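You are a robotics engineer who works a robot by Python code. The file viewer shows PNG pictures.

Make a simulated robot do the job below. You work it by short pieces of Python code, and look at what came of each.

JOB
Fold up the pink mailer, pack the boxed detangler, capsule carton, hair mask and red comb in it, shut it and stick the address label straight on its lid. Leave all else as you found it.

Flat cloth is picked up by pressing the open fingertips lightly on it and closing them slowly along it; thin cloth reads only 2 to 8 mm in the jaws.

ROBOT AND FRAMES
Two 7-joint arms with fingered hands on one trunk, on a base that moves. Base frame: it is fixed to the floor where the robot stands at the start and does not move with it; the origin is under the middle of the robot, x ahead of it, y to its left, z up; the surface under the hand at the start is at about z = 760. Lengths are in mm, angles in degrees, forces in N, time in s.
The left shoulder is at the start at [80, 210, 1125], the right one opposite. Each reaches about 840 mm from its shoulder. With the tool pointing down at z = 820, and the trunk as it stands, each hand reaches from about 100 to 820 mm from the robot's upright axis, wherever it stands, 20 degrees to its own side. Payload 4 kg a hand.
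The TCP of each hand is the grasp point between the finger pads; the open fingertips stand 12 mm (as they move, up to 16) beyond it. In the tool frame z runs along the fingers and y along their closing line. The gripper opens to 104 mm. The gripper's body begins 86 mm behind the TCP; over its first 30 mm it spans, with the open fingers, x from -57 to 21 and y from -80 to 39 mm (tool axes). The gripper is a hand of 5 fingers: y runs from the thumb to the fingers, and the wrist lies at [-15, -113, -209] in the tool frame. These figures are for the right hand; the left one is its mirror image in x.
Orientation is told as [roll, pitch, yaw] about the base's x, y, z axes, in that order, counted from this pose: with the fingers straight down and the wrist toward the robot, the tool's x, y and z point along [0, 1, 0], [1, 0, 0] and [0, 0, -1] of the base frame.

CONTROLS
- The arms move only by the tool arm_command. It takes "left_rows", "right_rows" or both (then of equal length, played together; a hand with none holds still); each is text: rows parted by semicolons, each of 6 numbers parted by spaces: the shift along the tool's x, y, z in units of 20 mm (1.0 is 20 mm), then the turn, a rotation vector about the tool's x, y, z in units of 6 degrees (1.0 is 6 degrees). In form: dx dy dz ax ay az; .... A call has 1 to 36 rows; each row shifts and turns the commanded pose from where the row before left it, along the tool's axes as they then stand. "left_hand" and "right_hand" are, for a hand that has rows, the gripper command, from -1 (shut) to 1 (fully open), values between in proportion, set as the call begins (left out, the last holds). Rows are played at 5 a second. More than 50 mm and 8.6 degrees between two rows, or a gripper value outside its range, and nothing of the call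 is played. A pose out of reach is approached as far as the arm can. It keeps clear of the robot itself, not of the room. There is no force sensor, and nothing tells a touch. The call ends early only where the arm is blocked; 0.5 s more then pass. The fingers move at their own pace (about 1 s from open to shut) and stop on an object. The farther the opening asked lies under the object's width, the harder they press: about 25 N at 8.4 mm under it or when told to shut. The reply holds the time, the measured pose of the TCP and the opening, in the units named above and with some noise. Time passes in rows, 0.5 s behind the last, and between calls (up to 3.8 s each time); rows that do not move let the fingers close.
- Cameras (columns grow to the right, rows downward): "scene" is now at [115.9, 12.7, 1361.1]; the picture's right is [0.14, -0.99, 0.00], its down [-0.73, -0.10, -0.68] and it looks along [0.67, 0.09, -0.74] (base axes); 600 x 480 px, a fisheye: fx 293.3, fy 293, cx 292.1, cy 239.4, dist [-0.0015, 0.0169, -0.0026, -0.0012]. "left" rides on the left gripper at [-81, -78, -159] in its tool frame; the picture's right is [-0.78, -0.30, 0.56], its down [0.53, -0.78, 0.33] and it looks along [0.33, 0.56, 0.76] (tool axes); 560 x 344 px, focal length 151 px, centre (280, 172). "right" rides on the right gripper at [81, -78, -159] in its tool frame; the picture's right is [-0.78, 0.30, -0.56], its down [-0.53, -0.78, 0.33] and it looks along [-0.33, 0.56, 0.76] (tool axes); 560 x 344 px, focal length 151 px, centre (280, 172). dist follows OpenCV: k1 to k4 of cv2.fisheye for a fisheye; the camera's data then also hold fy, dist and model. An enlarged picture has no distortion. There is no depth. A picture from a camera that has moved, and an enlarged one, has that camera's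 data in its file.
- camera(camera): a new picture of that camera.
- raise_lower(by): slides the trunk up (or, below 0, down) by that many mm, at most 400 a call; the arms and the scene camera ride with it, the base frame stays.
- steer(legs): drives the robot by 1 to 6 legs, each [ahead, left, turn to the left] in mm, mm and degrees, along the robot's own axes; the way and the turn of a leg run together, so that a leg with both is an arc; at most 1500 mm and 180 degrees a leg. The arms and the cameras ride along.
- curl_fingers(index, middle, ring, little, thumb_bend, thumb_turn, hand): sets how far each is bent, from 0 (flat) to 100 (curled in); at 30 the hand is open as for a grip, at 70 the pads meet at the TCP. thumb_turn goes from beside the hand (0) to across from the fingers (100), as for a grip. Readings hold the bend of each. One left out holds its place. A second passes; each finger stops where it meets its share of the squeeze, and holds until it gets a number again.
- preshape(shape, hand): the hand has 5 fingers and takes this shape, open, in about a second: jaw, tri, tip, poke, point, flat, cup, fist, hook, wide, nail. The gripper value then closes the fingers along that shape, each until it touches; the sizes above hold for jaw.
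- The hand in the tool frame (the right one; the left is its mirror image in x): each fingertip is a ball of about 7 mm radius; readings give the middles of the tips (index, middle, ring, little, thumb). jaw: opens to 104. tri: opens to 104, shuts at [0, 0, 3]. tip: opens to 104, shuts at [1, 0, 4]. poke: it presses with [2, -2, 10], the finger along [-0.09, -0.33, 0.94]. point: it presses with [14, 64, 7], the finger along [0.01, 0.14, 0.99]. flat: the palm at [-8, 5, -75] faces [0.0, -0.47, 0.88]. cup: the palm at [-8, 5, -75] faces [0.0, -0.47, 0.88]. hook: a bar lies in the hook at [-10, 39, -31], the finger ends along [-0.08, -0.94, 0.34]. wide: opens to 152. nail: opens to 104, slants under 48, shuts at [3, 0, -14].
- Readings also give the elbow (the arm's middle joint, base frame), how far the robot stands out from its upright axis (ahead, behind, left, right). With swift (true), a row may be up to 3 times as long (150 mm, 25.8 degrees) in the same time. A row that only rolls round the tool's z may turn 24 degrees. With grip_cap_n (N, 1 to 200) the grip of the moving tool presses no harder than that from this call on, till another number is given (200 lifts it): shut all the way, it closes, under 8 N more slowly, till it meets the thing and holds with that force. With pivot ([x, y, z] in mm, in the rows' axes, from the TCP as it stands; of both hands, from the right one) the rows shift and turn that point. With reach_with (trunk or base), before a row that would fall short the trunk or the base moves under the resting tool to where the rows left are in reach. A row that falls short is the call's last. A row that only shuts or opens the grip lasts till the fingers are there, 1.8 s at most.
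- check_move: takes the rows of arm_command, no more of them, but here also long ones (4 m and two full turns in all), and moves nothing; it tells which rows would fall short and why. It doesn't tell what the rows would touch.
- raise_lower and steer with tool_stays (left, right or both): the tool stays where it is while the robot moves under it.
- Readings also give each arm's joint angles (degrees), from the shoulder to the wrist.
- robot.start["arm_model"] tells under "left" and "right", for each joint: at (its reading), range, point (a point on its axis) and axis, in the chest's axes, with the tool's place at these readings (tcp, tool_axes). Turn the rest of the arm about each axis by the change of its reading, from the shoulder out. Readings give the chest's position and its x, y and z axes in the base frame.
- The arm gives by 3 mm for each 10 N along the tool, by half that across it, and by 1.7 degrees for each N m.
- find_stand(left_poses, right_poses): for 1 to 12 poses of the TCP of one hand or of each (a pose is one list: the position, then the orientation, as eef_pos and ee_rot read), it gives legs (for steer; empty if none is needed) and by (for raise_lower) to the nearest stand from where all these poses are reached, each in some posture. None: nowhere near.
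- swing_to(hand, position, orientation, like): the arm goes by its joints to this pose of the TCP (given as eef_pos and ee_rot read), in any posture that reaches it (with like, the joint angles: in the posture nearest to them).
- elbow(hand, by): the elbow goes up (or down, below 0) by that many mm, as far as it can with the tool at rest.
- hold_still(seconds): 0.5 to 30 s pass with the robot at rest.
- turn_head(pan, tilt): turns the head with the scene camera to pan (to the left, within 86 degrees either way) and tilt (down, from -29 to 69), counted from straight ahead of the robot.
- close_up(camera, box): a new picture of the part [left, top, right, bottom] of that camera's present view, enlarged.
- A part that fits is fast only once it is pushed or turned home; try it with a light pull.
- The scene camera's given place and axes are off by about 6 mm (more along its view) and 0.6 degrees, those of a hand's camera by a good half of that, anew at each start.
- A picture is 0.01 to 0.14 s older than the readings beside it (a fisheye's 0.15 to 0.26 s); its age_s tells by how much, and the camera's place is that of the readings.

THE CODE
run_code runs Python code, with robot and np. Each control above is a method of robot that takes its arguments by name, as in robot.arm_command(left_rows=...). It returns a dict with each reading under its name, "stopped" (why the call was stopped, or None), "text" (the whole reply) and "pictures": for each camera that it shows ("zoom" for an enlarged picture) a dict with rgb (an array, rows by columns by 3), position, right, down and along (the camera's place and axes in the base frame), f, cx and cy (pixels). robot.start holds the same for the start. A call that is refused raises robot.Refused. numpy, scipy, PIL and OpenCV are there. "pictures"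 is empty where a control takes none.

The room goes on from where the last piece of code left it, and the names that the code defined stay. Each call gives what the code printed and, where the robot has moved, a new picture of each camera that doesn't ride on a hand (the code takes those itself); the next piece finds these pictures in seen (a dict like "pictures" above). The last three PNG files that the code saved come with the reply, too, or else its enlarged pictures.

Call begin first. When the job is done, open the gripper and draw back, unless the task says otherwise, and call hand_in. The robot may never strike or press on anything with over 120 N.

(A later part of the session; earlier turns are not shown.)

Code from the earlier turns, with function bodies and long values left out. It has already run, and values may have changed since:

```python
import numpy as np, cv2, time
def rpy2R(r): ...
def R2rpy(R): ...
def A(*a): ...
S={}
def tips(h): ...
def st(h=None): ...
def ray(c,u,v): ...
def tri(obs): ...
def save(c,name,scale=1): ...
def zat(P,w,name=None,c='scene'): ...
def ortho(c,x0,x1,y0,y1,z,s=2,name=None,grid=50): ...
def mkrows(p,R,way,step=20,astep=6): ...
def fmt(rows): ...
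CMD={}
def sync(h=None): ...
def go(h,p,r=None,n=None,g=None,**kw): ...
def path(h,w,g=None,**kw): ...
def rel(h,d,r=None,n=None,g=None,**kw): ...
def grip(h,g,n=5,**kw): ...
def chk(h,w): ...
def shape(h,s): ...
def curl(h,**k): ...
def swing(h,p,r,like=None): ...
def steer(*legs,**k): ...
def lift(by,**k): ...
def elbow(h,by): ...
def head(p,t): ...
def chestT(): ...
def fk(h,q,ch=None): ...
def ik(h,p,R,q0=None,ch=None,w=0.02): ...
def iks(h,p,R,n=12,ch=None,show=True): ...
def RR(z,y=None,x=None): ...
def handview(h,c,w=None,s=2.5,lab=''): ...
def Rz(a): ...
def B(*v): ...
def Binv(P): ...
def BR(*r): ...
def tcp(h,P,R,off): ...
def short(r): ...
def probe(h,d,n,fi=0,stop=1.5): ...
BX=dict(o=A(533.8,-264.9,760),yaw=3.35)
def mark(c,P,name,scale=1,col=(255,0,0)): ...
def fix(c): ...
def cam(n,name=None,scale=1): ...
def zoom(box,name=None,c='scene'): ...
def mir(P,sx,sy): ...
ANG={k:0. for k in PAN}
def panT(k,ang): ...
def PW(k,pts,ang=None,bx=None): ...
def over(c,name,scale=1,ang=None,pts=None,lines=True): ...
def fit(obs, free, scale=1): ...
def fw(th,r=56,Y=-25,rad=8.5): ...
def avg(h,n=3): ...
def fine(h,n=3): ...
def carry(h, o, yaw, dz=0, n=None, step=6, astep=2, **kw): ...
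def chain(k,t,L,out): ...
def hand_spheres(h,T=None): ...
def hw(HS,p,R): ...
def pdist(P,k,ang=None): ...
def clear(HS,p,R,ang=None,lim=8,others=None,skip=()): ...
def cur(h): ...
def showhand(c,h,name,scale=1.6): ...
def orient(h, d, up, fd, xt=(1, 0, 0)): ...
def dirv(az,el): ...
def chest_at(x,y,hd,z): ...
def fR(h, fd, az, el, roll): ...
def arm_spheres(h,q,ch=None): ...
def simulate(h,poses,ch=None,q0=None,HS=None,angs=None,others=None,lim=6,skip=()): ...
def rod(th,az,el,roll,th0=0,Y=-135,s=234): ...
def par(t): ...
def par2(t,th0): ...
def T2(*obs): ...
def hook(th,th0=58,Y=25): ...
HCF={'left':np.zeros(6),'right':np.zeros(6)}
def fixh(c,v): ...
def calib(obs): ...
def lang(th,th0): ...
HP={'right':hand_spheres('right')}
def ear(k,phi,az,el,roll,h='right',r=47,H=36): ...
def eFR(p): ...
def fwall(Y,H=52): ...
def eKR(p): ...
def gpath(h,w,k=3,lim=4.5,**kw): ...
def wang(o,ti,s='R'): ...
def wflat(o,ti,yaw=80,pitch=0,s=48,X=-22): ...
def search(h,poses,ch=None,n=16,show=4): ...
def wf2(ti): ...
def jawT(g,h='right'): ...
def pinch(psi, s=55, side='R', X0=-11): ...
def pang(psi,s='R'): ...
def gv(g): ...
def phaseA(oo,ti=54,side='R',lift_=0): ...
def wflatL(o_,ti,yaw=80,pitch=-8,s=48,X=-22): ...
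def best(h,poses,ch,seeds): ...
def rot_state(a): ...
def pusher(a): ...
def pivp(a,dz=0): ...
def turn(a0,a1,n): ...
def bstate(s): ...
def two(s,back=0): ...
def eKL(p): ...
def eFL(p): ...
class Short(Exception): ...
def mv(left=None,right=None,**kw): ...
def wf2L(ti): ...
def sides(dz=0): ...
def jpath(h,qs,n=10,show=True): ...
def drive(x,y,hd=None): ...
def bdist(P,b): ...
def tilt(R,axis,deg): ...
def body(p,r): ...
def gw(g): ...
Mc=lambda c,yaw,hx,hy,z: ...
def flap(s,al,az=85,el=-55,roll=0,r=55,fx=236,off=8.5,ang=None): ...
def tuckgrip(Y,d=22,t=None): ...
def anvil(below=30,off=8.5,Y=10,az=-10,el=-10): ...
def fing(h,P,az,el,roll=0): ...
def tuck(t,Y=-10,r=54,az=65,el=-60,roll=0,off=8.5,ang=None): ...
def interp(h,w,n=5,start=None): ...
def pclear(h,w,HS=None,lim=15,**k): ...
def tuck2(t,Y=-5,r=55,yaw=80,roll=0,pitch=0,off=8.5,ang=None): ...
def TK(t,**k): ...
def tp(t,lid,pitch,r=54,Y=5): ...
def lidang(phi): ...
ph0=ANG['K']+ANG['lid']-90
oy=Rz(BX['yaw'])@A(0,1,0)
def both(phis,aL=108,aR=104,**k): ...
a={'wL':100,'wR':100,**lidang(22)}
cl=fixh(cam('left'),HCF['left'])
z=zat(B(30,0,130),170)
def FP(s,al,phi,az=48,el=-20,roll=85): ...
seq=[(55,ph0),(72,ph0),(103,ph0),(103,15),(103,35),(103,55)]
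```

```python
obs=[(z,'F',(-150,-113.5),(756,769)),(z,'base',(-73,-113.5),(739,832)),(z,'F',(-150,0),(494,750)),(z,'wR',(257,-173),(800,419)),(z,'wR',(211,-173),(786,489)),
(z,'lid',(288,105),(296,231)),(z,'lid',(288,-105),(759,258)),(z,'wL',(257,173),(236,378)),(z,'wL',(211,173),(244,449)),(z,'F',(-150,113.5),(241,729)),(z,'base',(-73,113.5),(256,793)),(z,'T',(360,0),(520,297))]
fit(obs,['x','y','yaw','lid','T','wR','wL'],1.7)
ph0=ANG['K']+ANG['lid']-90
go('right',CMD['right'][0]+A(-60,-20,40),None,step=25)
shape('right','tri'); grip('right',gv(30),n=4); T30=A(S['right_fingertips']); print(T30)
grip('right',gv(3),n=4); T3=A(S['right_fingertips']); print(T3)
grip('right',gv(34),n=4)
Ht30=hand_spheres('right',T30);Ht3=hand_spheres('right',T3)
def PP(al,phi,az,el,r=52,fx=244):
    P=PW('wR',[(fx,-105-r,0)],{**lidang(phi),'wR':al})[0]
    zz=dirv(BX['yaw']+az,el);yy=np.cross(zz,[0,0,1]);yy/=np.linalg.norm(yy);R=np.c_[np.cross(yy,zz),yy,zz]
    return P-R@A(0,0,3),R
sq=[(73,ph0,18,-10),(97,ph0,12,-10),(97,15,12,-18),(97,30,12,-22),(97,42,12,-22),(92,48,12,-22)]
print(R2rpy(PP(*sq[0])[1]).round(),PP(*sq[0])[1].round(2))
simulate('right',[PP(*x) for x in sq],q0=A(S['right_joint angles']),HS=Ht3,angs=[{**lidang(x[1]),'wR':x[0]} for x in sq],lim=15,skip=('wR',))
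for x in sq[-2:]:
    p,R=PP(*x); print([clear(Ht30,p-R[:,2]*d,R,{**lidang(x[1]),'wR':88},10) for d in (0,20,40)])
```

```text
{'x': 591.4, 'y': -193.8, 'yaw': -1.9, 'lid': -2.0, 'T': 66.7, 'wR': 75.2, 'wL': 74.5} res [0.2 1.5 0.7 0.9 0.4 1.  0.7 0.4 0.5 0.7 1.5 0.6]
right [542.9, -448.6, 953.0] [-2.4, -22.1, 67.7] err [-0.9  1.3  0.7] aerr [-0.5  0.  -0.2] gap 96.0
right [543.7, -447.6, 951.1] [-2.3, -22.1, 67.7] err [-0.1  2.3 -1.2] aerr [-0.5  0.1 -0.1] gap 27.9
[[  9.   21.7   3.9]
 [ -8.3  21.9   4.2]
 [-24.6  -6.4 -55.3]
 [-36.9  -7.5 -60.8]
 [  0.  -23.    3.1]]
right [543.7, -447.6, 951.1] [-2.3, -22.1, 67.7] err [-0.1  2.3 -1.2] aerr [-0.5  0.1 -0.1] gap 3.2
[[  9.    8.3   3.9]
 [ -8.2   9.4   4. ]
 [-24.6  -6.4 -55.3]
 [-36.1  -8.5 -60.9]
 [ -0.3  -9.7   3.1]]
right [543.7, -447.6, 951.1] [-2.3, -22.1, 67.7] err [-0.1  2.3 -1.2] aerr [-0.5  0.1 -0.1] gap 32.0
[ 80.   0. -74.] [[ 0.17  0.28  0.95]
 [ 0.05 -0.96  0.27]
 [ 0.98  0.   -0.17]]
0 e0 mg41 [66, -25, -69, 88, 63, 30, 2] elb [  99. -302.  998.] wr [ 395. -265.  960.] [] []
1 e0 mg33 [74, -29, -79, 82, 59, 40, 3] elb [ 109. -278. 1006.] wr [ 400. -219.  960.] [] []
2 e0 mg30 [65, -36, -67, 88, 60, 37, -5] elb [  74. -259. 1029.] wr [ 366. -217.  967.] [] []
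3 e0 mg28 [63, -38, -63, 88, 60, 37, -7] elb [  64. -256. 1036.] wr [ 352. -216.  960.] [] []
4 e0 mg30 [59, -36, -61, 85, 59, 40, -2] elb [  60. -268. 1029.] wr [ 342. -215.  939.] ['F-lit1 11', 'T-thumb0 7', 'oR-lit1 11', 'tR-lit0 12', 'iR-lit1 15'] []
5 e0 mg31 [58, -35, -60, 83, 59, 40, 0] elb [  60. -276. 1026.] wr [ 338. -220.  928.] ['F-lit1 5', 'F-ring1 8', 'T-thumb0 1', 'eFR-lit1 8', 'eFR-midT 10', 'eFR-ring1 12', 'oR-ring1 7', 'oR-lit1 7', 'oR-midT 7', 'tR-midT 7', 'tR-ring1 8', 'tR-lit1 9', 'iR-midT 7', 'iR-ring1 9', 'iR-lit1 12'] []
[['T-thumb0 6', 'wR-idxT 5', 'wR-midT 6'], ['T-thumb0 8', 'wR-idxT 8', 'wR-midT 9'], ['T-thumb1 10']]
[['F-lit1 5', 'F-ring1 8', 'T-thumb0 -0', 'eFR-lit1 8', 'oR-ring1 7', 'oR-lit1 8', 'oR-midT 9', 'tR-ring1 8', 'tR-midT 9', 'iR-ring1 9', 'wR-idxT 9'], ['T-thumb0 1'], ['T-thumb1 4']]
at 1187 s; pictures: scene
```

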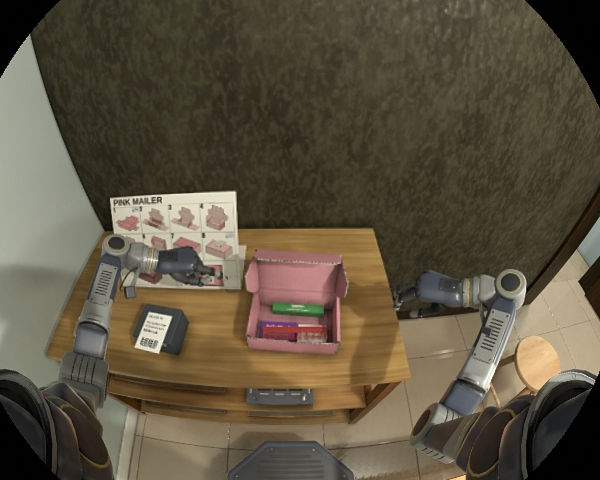

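```python
def FL_(al,phi): return flap('L',al,72,-45,r=40,fx=250,ang=lidang(phi))
oy=Rz(BX['yaw'])@A(0,1,0)
pp,Rp=PP(75,ph0,18,-10)
wr=[(pp-Rp[:,2]*110+A(0,-30,10),Rp),(pp-Rp[:,2]*40,Rp)]
pl,Rl=FL_(74,ph0); wl=[(pl+oy*40,Rl),(pl+oy*10,Rl)]
pclear('right',wr);pclear('left',wl)
sq=[(75,ph0,18,-10),(97,ph0,12,-10),(97,15,12,-18),(97,30,12,-22),(97,42,12,-22)]
r1=chk('right',wr+[PP(*x) for x in sq]);r2=chk('left',wl)
if 'every row' in r1['text'] and 'every row' in r2['text']:
    path('right',wr,step=20); path('left',wl,step=20); fine('right'); fine('left'); st()
    z=zat(B(30,-40,130),170); over(z,'a.png',1.7,pts=np.r_[tips('left')[:1],tips('right')])
    cr=cam('right'); over(cr,'b.png',2)
```

```text
left 9 [648.  -1. 918.] ['wL-idxT 12']
every row is in reach
right fingertips at the last pose, as now bent (base frame): [[570.0, -314.0, 880.0], [564.0, -315.0, 865.0], [498.0, -296.0, 871.0], [488.0, -296.0, 863.0], [557.0, -267.0, 872.0]]
every row is in reach
left fingertips at the last pose, as now bent (base frame): [[651.0, -61.0, 939.0], [646.0, 28.0, 966.0], [659.0, 37.0, 970.0], [669.0, 42.0, 975.0], [635.0, -25.0, 952.0]]
right [589.3, -322.1, 940.9] [79.7, -0.2, -74.2] err [ 1.   3.2 -4.2] aerr [-0.3  0.2 -0.3] gap 32.0
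left [646.6, -0.6, 916.4] [2.4, -22.3, -72.6] err [-1.8  0.7 -1.6] aerr [ 0.3 -0.1  0.2] gap 0.0
right [589.2, -325.4, 945.5] [80.1, 0.1, -73.6] err [ 0.9 -0.1  0.4] aerr [ 0.1 -0.1  0.3] gap 32.0
left [649.7, -1.4, 917.4] [2.2, -22.9, -72.5] err [ 1.3 -0.1 -0.6] aerr [-0.3 -0.1  0.2] gap 0.0
left [649.7, -1.4, 917.4] [2.2, -22.9, -72.5] gap 0.0 q [38.7, 46.1, -45.5, 54.9, 89.9, -78.7, -84.8] elb [299.3, 152.5, 1045.0]
right [589.0, -324.9, 945.0] [80.1, 0.1, -73.5] gap 32.0 q [85.1, -58.1, -44.9, 95.8, 124.5, -25.5, -87.4] elb [126.7, -153.3, 1117.7]
t 1200.4 stopped None base [82.5, -206.9, 3.0] chest [86.7, -205.1, 1264.9]
at 1200 s; pictures: scene, a.png, b.png
```

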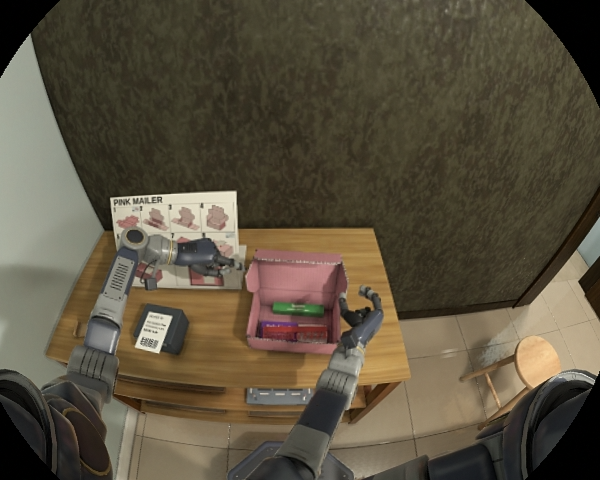

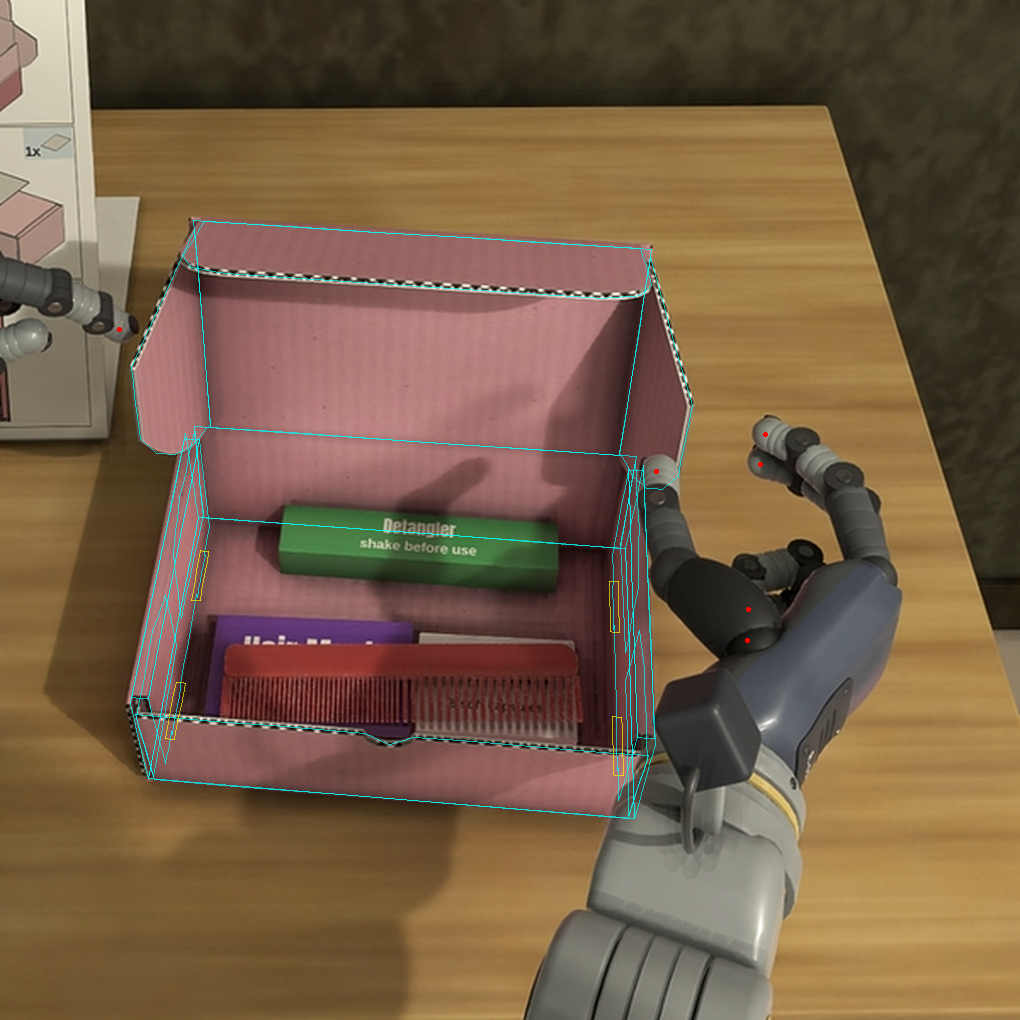

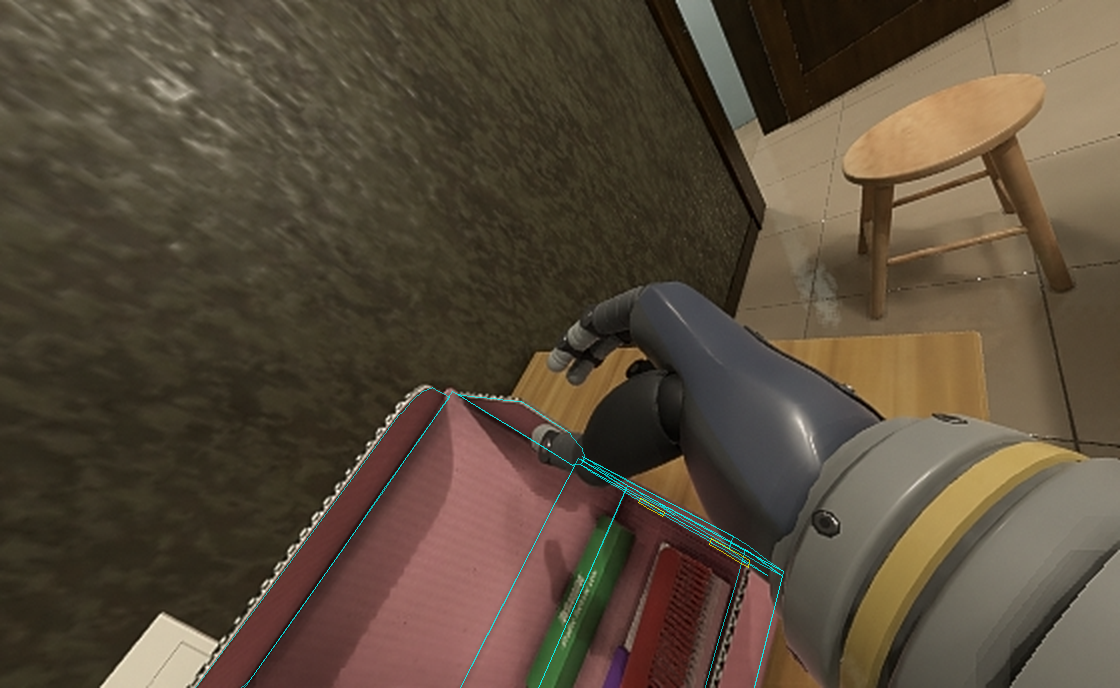

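```python
go('right',pp,Rp,step=10); grip('right',-1,n=6,grip_cap_n=18)
def duo(S_):
    return mv(left=[(*FL_(x[4],x[1]),1) for x in S_],right=[(*PP(*x[:4]),1) for x in S_])
duo([(75,ph0,18,-10,70),(80,ph0,17,-10,79),(86,ph0,15,-10,87),(92,ph0,13,-10,95),(97,ph0,12,-10,102)])
def el_(phi): return float(np.interp(phi,[-7,15,30],[-10,-18,-22]))
duo([(97,ph,12,el_(ph),102) for ph in (-4,-1,2,5,8,11,14,17,20)])
a={'wL':100,'wR':97,**lidang(20)}
z=zat(B(30,0,130),170); over(z,'a.png',1.7,ang=a)
cl=fixh(cam('left'),HCF['left']); over(cl,'b.png',2,ang=a)
```

```text
right [625.4, -316.2, 939.3] [80.2, 0.1, -73.6] err [-0.7 -1.8  1.1] aerr [ 0.2 -0.2  0.3] gap 32.0
right [625.7, -316.5, 939.1] [80.2, 0.0, -73.6] err [-0.4 -2.1  0.9] aerr [ 0.1 -0.2  0.3] gap 0.0
left [642.7, -32.3, 921.0] [2.1, -22.9, -72.4] err [ 0.  -2.   2.4] aerr [-0.3 -0.   0.2] gap 96.1
right [625.1, -295.8, 941.4] [79.7, -0.3, -79.8] err [-0.2 -1.6  3. ] aerr [-0.3  0.2  0.1] gap 0.0
left [595.2, -30.8, 894.3] [2.1, -23.0, -72.6] err [ 1.9 -2.1 -0.3] aerr [-0.4 -0.   0. ] gap 96.1
right [578.8, -296.5, 914.2] [71.5, -0.2, -79.9] err [-0.6 -3.8  4.1] aerr [-0.1 -0.9 -0. ] gap 0.0
at 1209 s; pictures: scene, a.png, b.png
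```

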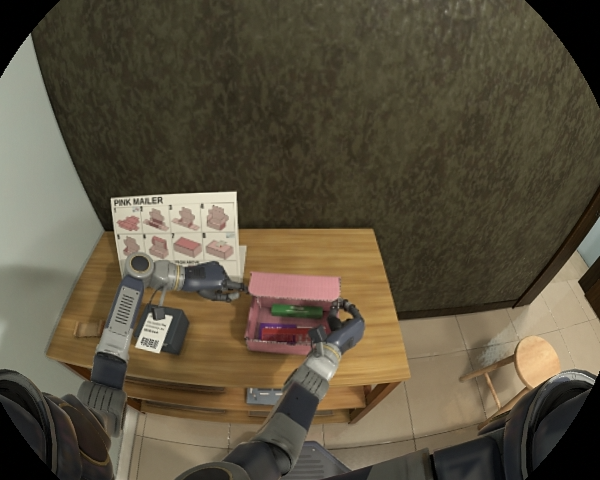

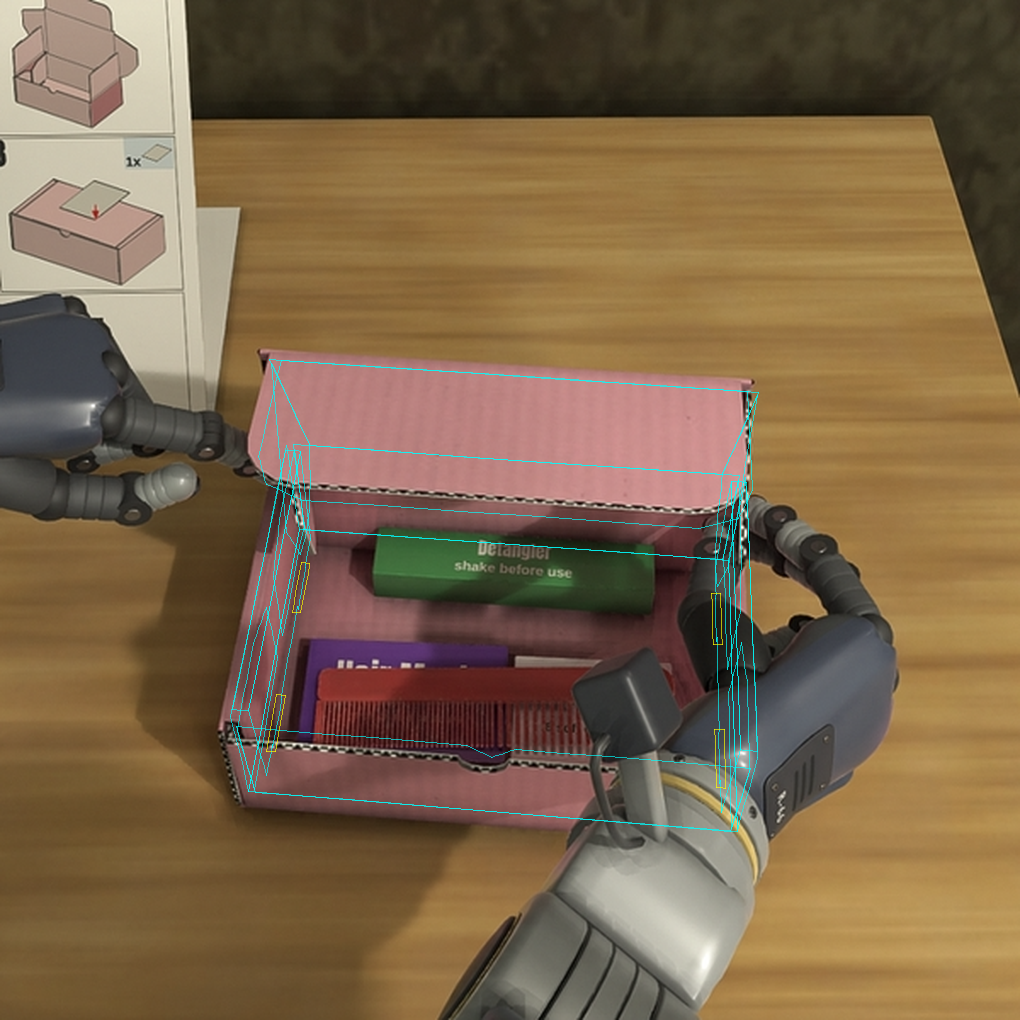

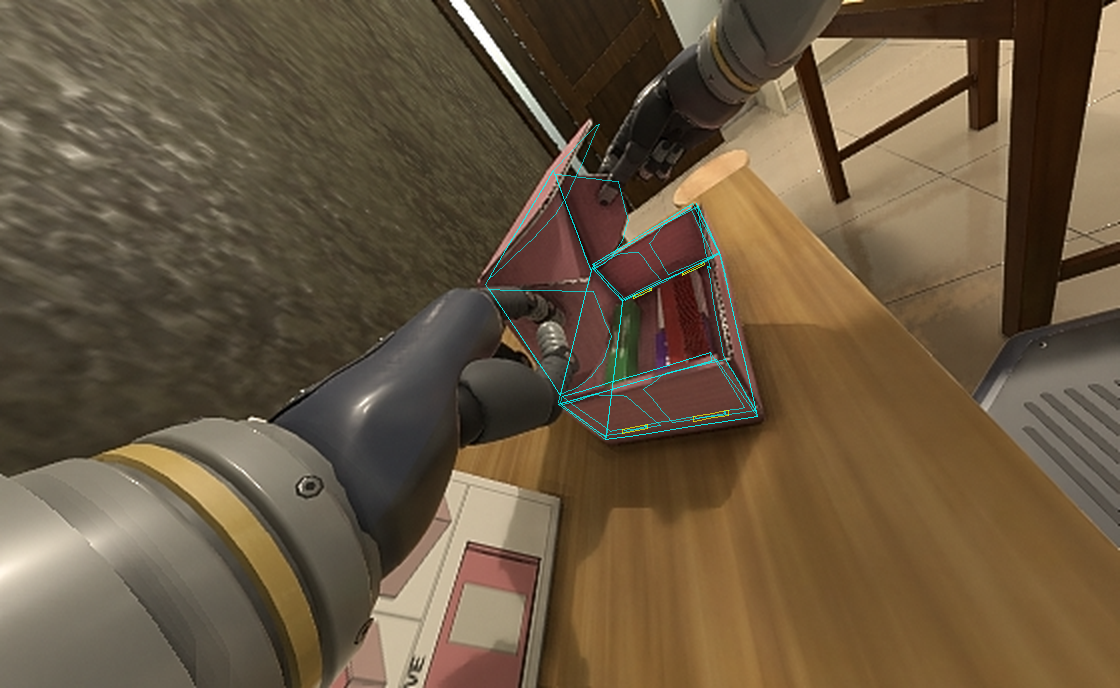

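```python
ANG.update(lidang(17));ANG['wL']=108;ANG['wR']=88
obs=[(z,'F',(-150,113.5),(231,740)),(z,'base',(-73,113.5),(243,804)),(z,'F',(-150,0),(484,762)),(z,'lid',(288,105),(261,353)),(z,'lid',(288,-105),(752,382)),(z,'wL',(257,173),(313,550)),(z,'T',(360,0),(500,499)),
(cl,'wL',(257,173),(586,281),2),(cl,'wR',(257,-173),(613,175),2),(cl,'F',(-150,113.5),(727,358),2),(cl,'F',(-150,-113.5),(703,205),2)]
b0=BX['o'].copy(),BX['yaw']
fit(obs,['x','y','yaw','lid','T','wR','wL'],1.7)
print(Binv(tips('right')).round(1)[[0,1,4]],Binv(tips('left')).round(1)[0])
print(Binv(PW('wR',[(244,-157,0)])).round(1))
zz=zat(B(20,-105,130),70,'a.png'); cr=cam('right'); over(cr,'b.png',2)
```

```text
{'x': 586.6, 'y': -190.7, 'yaw': -1.3, 'lid': 18.9, 'T': 64.6, 'wR': 90.7, 'wL': 110.1} res [ 1.   2.5  1.9  1.4  1.2 10.9  2.4  3.1  4.7  4.1  4.6]
[[   1.7 -110.5  160.6]
 [  -3.8 -109.9  144.1]
 [  -4.7  -97.6  153.8]] [ 10.6 102.7 157.8]
[[  -3.  -104.4  152.6]]
at 1209 s; pictures: a.png, b.png
```

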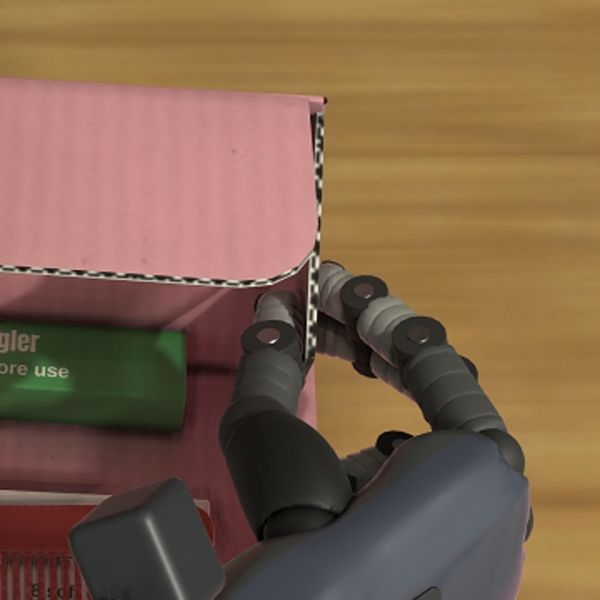

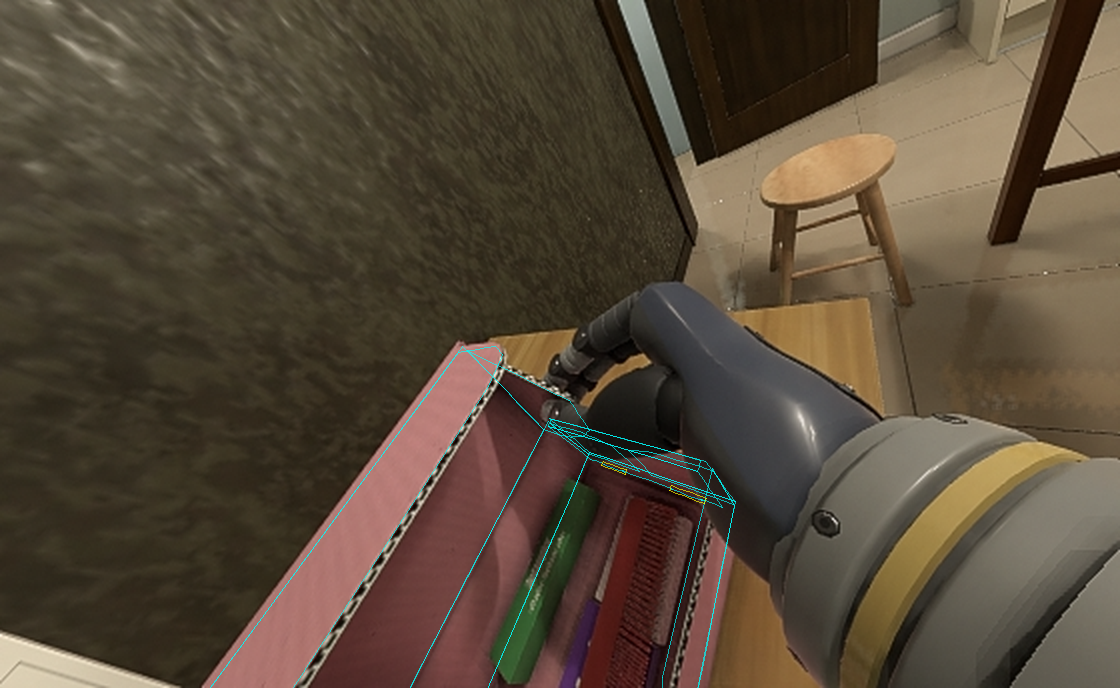

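```python
bfit=BX['o'].copy(),BX['yaw']
def duo(S_,dl,dr):
    k=BX['o'].copy(),BX['yaw'];BX['o'],BX['yaw']=b0[0].copy(),b0[1]
    L=[FL_(x[4],x[1]) for x in S_];R_=[PP(*x[:4]) for x in S_];BX['o'],BX['yaw']=k
    return mv(left=[(p+A(dl),R,1) for p,R in L],right=[(p+A(dr),R,1) for p,R in R_])
duo([(97,20,9,el_(20),102),(97,20,6,el_(20),102),(97,20,6,el_(20),102)],(0,3,0),(0,6,0))
zz=zat(B(20,-105,130),70,'c.png')
duo([(97,ph,6,el_(ph),102) for ph in (22,25,28,31,34)],(0,3,0),(0,6,-1))
a={'wL':105,'wR':97,**lidang(31)}
z=zat(B(30,0,130),170); over(z,'a.png',1.7,ang=a)
cl=fixh(cam('left'),HCF['left']); over(cl,'b.png',2,ang=a)
```

```text
left [594.7, -26.4, 895.3] [2.2, -22.9, -72.5] err [ 1.4 -0.7  0.7] aerr [-0.3 -0.1  0.2] gap 0.0
right [578.7, -288.8, 914.6] [71.1, 0.1, -85.8] err [-0.6 -2.4  4.5] aerr [ 0.1 -0.4  0.1] gap 0.0
left [577.2, -28.4, 874.0] [2.2, -22.9, -72.6] err [ 1.3 -3.3 -0.5] aerr [-0.3 -0.1  0.1] gap 96.0
right [565.8, -287.7, 892.9] [68.4, -0.1, -85.7] err [ 1.3 -1.8  5.4] aerr [-0.1 -0.4  0.2] gap 0.0
at 1212 s; pictures: scene, c.png, a.png, b.png
```

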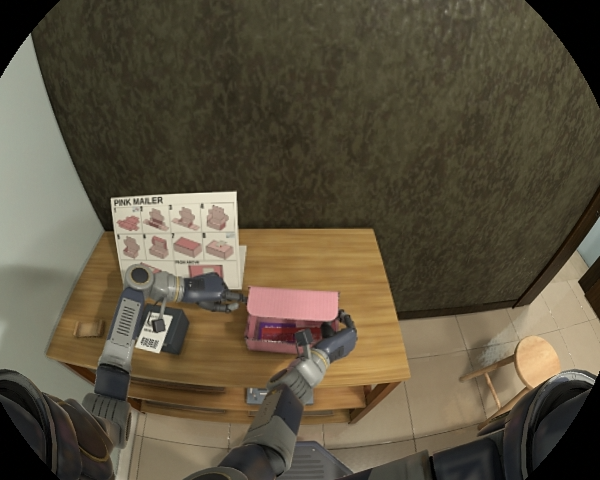

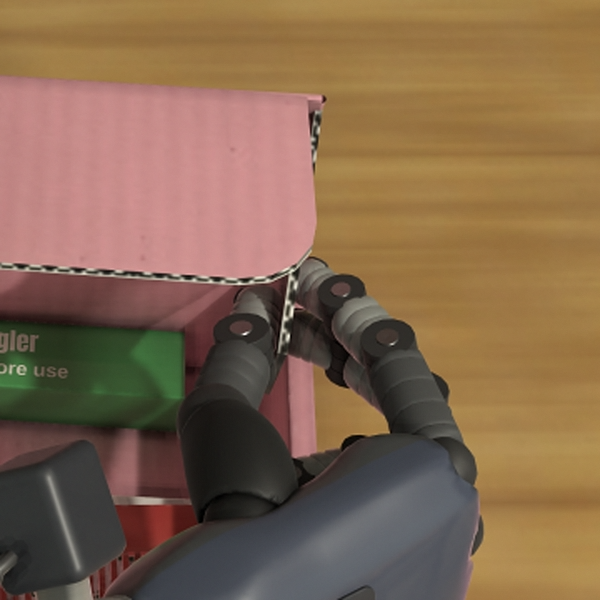

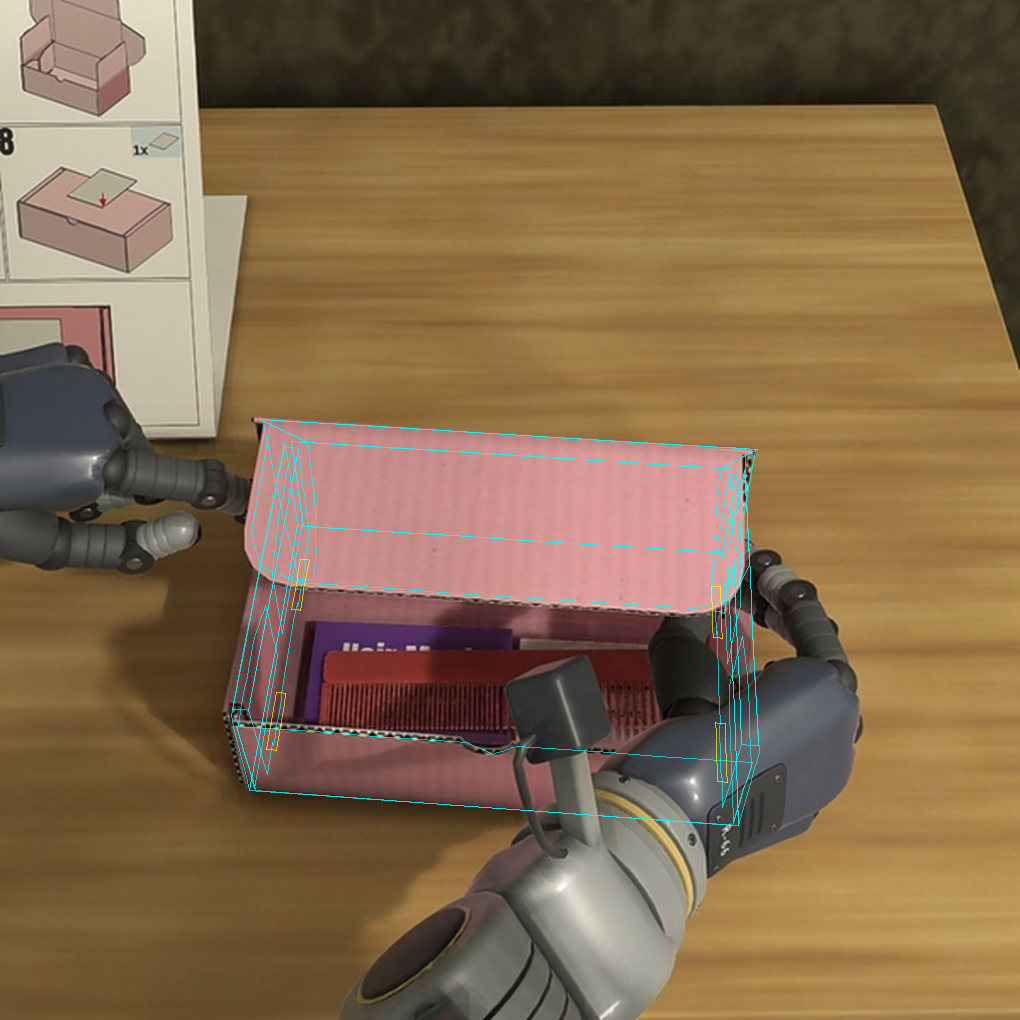

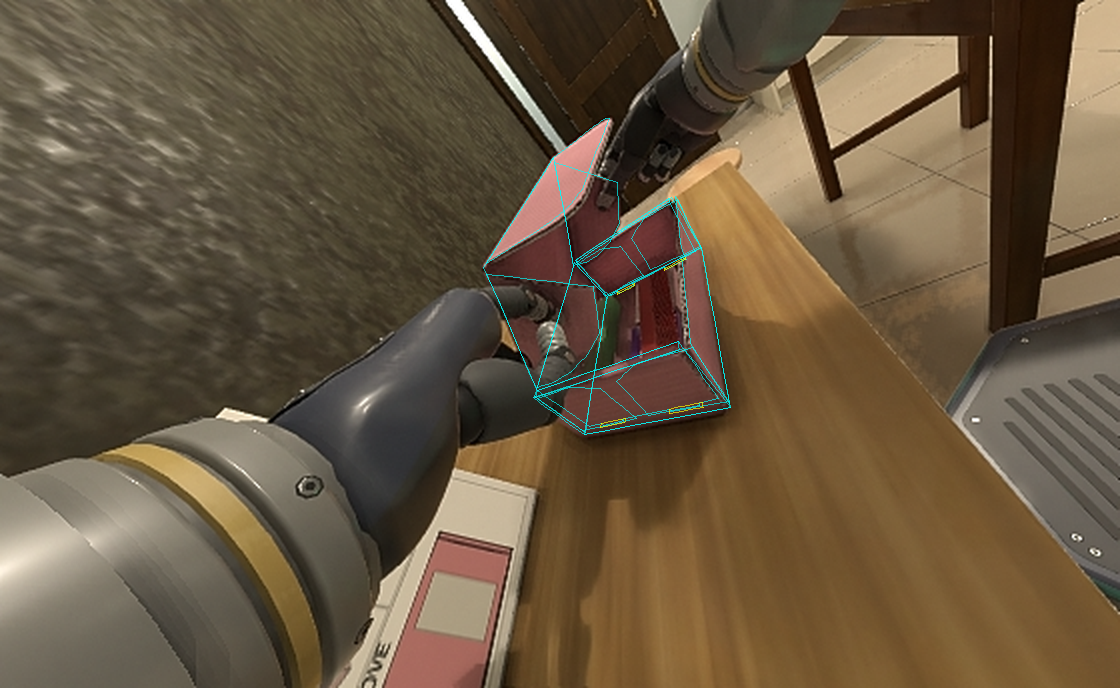

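```python
duo([(97,ph,6,el_(ph),102) for ph in (37,40,43,46)],(0,4,0),(0,6,-1))
duo([(97,46,7,el_(46),102)]*3,(0,10,0),(0,3,-1))
a={'wL':92,'wR':92,**lidang(43)}
rel('left',(0,25,5),step=6)
z=zat(B(30,0,130),170); over(z,'a.png',1.7,ang=a)
cl=fixh(cam('left'),HCF['left']); over(cl,'b.png',2,ang=a)
zl=fixh(zoom([240,100,380,230],'c.png','left'),HCF['left'])
```

```text
left [566.9, -24.9, 855.1] [2.2, -22.9, -72.5] err [ 1.7 -1.1  0.7] aerr [-0.3 -0.1  0.2] gap 0.2
right [554.7, -290.8, 872.0] [68.6, -0.1, -85.7] err [-1.5 -5.2  5.5] aerr [-0.1 -0.6  0.2] gap 0.0
left [567.7, -19.2, 855.9] [2.2, -22.9, -72.6] err [ 2.5 -1.4  1.5] aerr [-0.3 -0.1  0.1] gap 0.2
right [554.5, -291.0, 870.4] [68.5, -0.3, -84.7] err [-1.7 -2.3  3.9] aerr [-0.3 -0.5  0.2] gap 0.0
left [566.7, 4.5, 858.3] [2.2, -22.9, -72.5] err [ 1.5 -2.7 -1.1] aerr [-0.3 -0.1  0.2] gap 96.0
at 1215 s; pictures: scene, a.png, b.png, c.png
```

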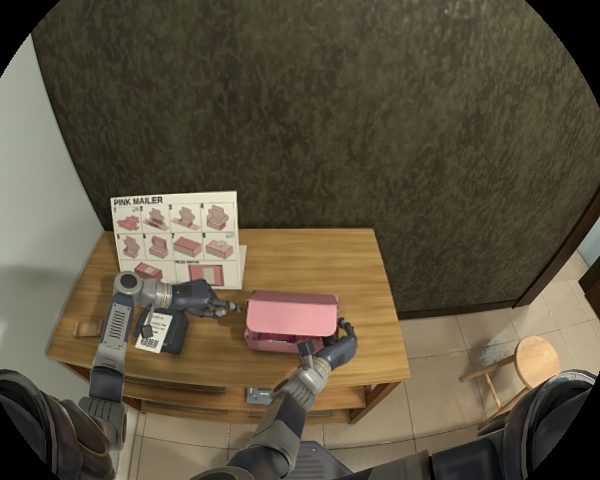

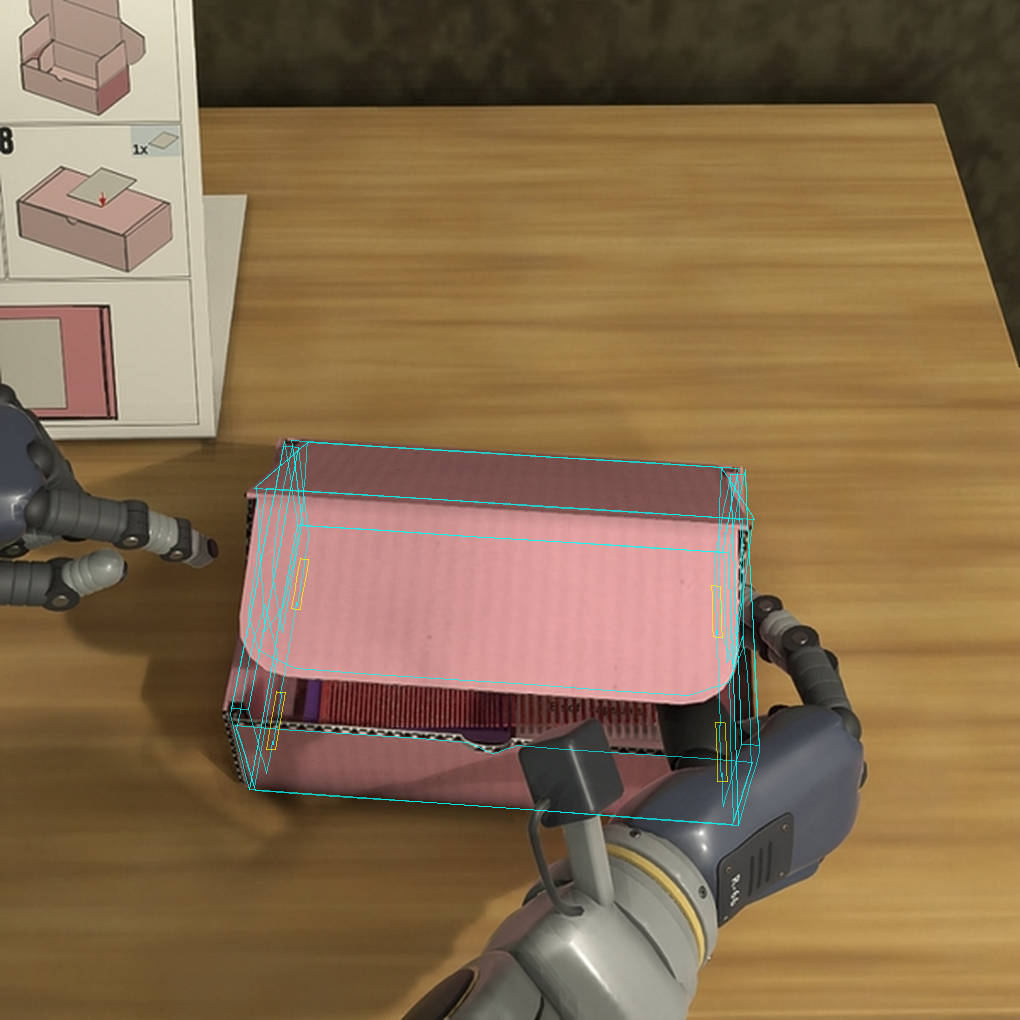

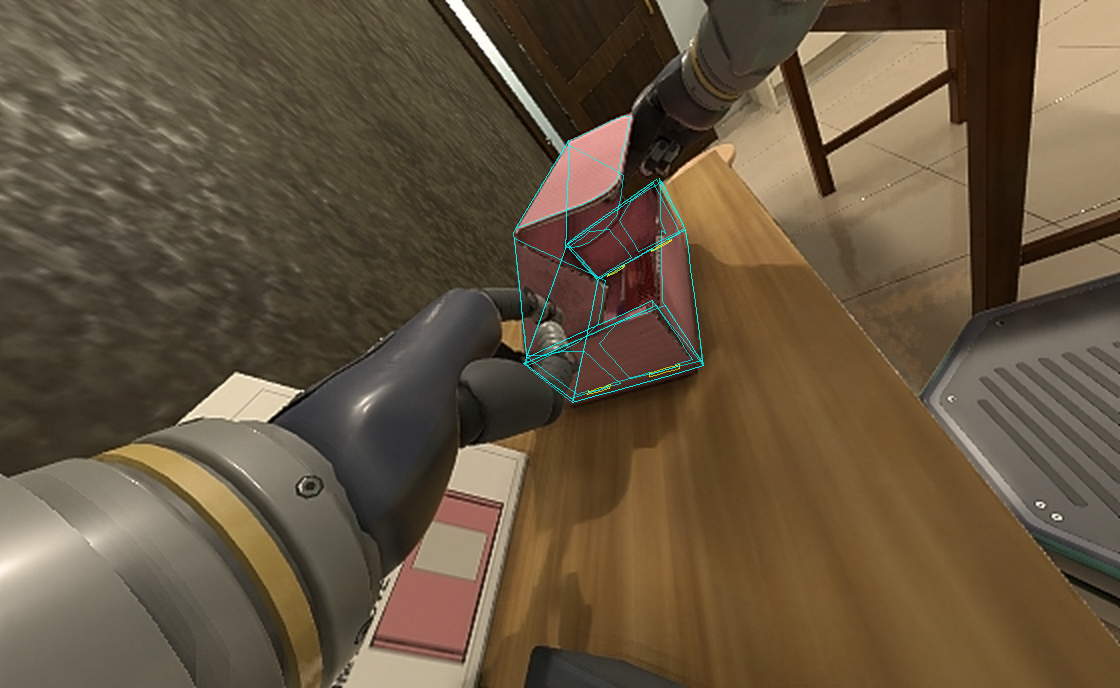

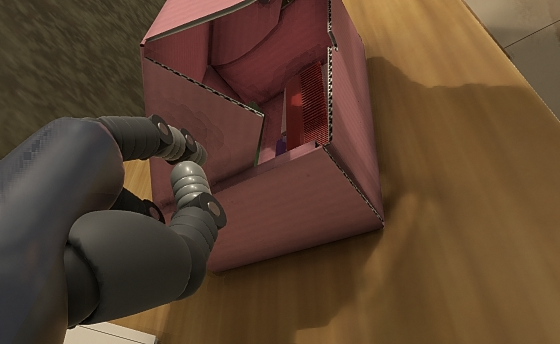

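```python
ANG.update(lidang(44));ANG['wL']=89;ANG['wR']=91;ANG['T']=66
BX['o'][1]+=1.5
def LT(phi,Y=30,s=112,off=8.5,az=-72,el=-50): return fing('left',PW('lid',[(149+s,Y,-off)],lidang(phi))[0],az,el)
p,R=LT(44,off=16)
w=[(CMD['left'][0]+A(10,10,95),R),(p+A(8,0,25),R),(p,R)]
pclear('left',w,others=cur('right'),lim=20); chk('left',w)
path('left',w,step=20); fine('left'); go('left',*LT(44,off=8.5),step=4)
zl=fixh(zoom([220,100,380,230],'a.png','left'),HCF['left'])
z=zat(B(10,30,140),120,'b.png'); print(Binv(tips('left'))[0].round(1))
```

```text
left 10 [598. -98. 931.] ['lid-thumb1 19', 'T-thumb1 19']
  left 11 [596. -98. 926.] ['lid-thumb1 14', 'T-thumb1 14']
  left 12 [594. -98. 921.] ['lid-thumb1 9', 'lid-idxT 18', 'T-thumb1 9', 'wL-thumb1 15']
  left 13 [593. -98. 916.] ['lid-thumb1 4', 'lid-idxT 13', 'T-thumb1 4', 'wL-thumb1 11']
  left 14 [591. -98. 911.] ['lid-thumb1 -1', 'lid-idxT 8', 'lid-mid1 18', 'T-thumb1 -0', 'wL-thumb1 6', 'wL-mid1 18']
every row is in reach
left fingertips at the last pose, as now bent (base frame): [[597.0, -160.0, 930.0], [592.0, -74.0, 964.0], [605.0, -65.0, 968.0], [615.0, -59.0, 974.0], [581.0, -125.0, 946.0]]
left [592.4, -100.1, 912.7] [2.2, -17.9, -72.1] err [ 1.1 -2.6  2.2] aerr [-0.3  0.   0. ] gap 96.0
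left [592.0, -97.9, 909.6] [2.2, -17.7, -72.2] err [ 0.7 -0.4 -0.9] aerr [-0.1  0.1 -0.1] gap 96.0
left [586.4, -96.1, 904.6] [2.0, -17.9, -72.0] err [ 0.5  1.3 -0.7] aerr [-0.4  0.2  0. ] gap 96.0
[  4.3  31.2 163.7]
at 1222 s; pictures: scene, a.png, b.png
```

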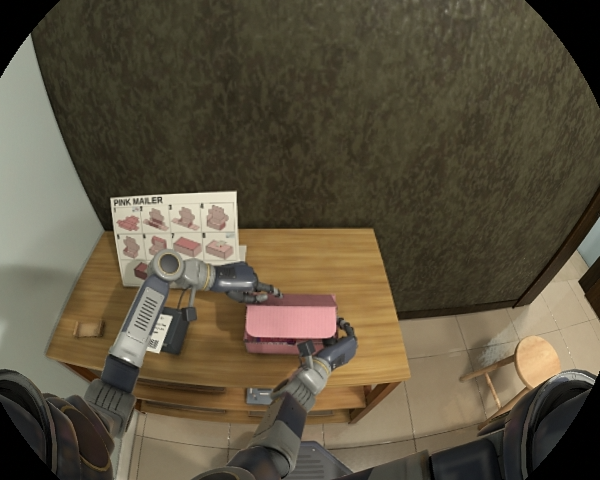

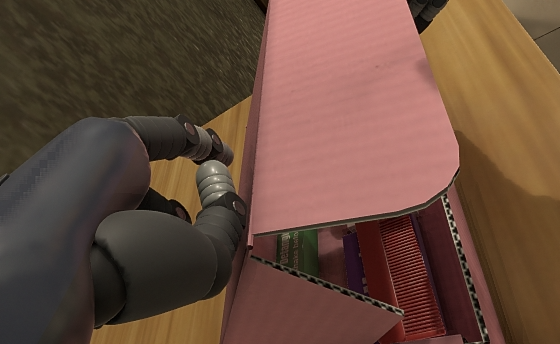

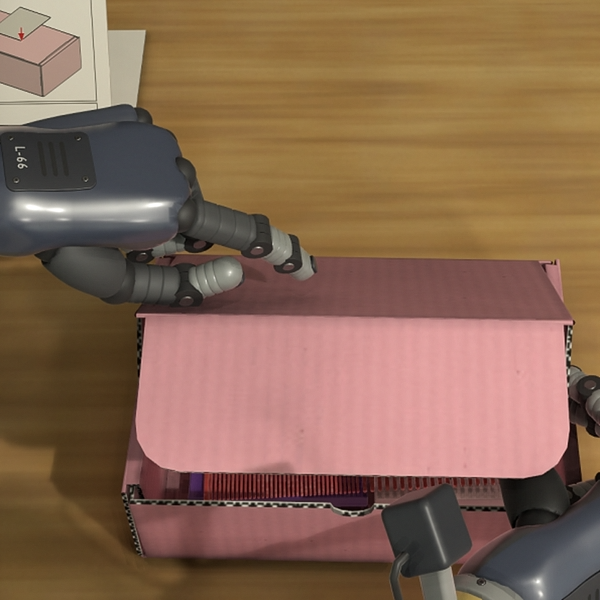

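```python
sync('right'); p,R=CMD['right']; d=-dirv(BX['yaw']+7,-10)
w=[(p+d*35,R),(p+d*90+A(0,-25,0),R)]
pclear('right',w,HS=Ht30,lim=8); chk('right',w)
grip('right',gv(26),n=4)
path('right',w,step=10); st('right')
zl=fixh(zoom([220,100,380,230],'a.png','left'),HCF['left'])
z=zat(B(10,0,110),170,'b.png')
```

```text
right 0 [ 548. -293.  870.] ['T-thumb0 7']
right hand would fall short: row 2 (row 2: the arm would meet the robot's body; short by 21.0 mm and 0.0 degrees; another posture of the arm reaches the last pose; with reach_with the robot looks for a place from which the rows are in reach)
right fingertips at the last pose, as now bent (base frame): [[475.0, -329.0, 892.0], [469.0, -329.0, 876.0], [398.0, -327.0, 886.0], [389.0, -326.0, 876.0], [469.0, -317.0, 883.0]]
right [555.3, -291.9, 869.5] [68.1, -0.2, -84.6] err [0.1 0.1 0.8] aerr [-0.   0.2 -0.1] gap 23.0
  >> right hand out of reach, approached as far as the arm can: row 9 (row 9: the arm would meet the robot's body; short by 5.0 mm and 0.0 degrees)
right [485.5, -314.7, 882.7] [68.1, -0.2, -84.6] err [18.5 11.1 -1.6] aerr [-0.   0.2 -0.1] gap 25.8
Traceback (most recent call last):
  File "code206", line 5, in <module>
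    path('right',w,step=10); st('right')
    ~~~~^^^^^^^^^^^^^^^^^^^
  File "code95", line 9, in mv
    raise Short('move fell short')
Short: move fell short
at 1227 s; pictures: scene
```

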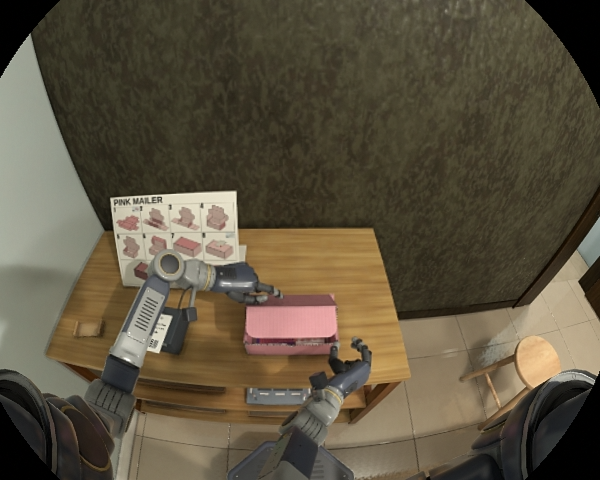

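```python
p,R=CMD['right']
w=[(p+A(0,-90,5),Rz(15)@R),(A(520,-450,930),rpy2R((10,-30,45)))]
pclear('right',w,lim=15); r=chk('right',w)
if 'every row' in r['text']: path('right',w,step=20)
st('right')
zl=fixh(zoom([220,100,380,230],'a.png','left'),HCF['left'])
z=zat(B(10,0,110),170); over(z,'b.png',1.7)
cr=cam('right','c.png',2)
```

```text
right hand would fall short: row 1, 2, 3 (row 1: the arm would meet the robot's body; short by 90.0 mm and 16.0 degrees; another posture of the arm reaches the last pose; with reach_with the robot looks for a place from which the rows are in reach)
right fingertips at the last pose, as now bent (base frame): [[528.0, -429.0, 937.0], [542.0, -441.0, 934.0], [524.0, -496.0, 969.0], [530.0, -506.0, 972.0], [510.0, -461.0, 916.0]]
right [485.5, -314.7, 882.7] [68.1, -0.2, -84.6] gap 25.8 q [75.3, -66.7, -33.1, 92.8, 160.1, -34.2, -123.5] elb [80.3, -149.8, 1163.4]
t 1226.6 stopped None base [82.5, -206.9, 3.0] chest [86.5, -206.4, 1265.1]
at 1227 s; pictures: scene, a.png, b.png, c.png
```

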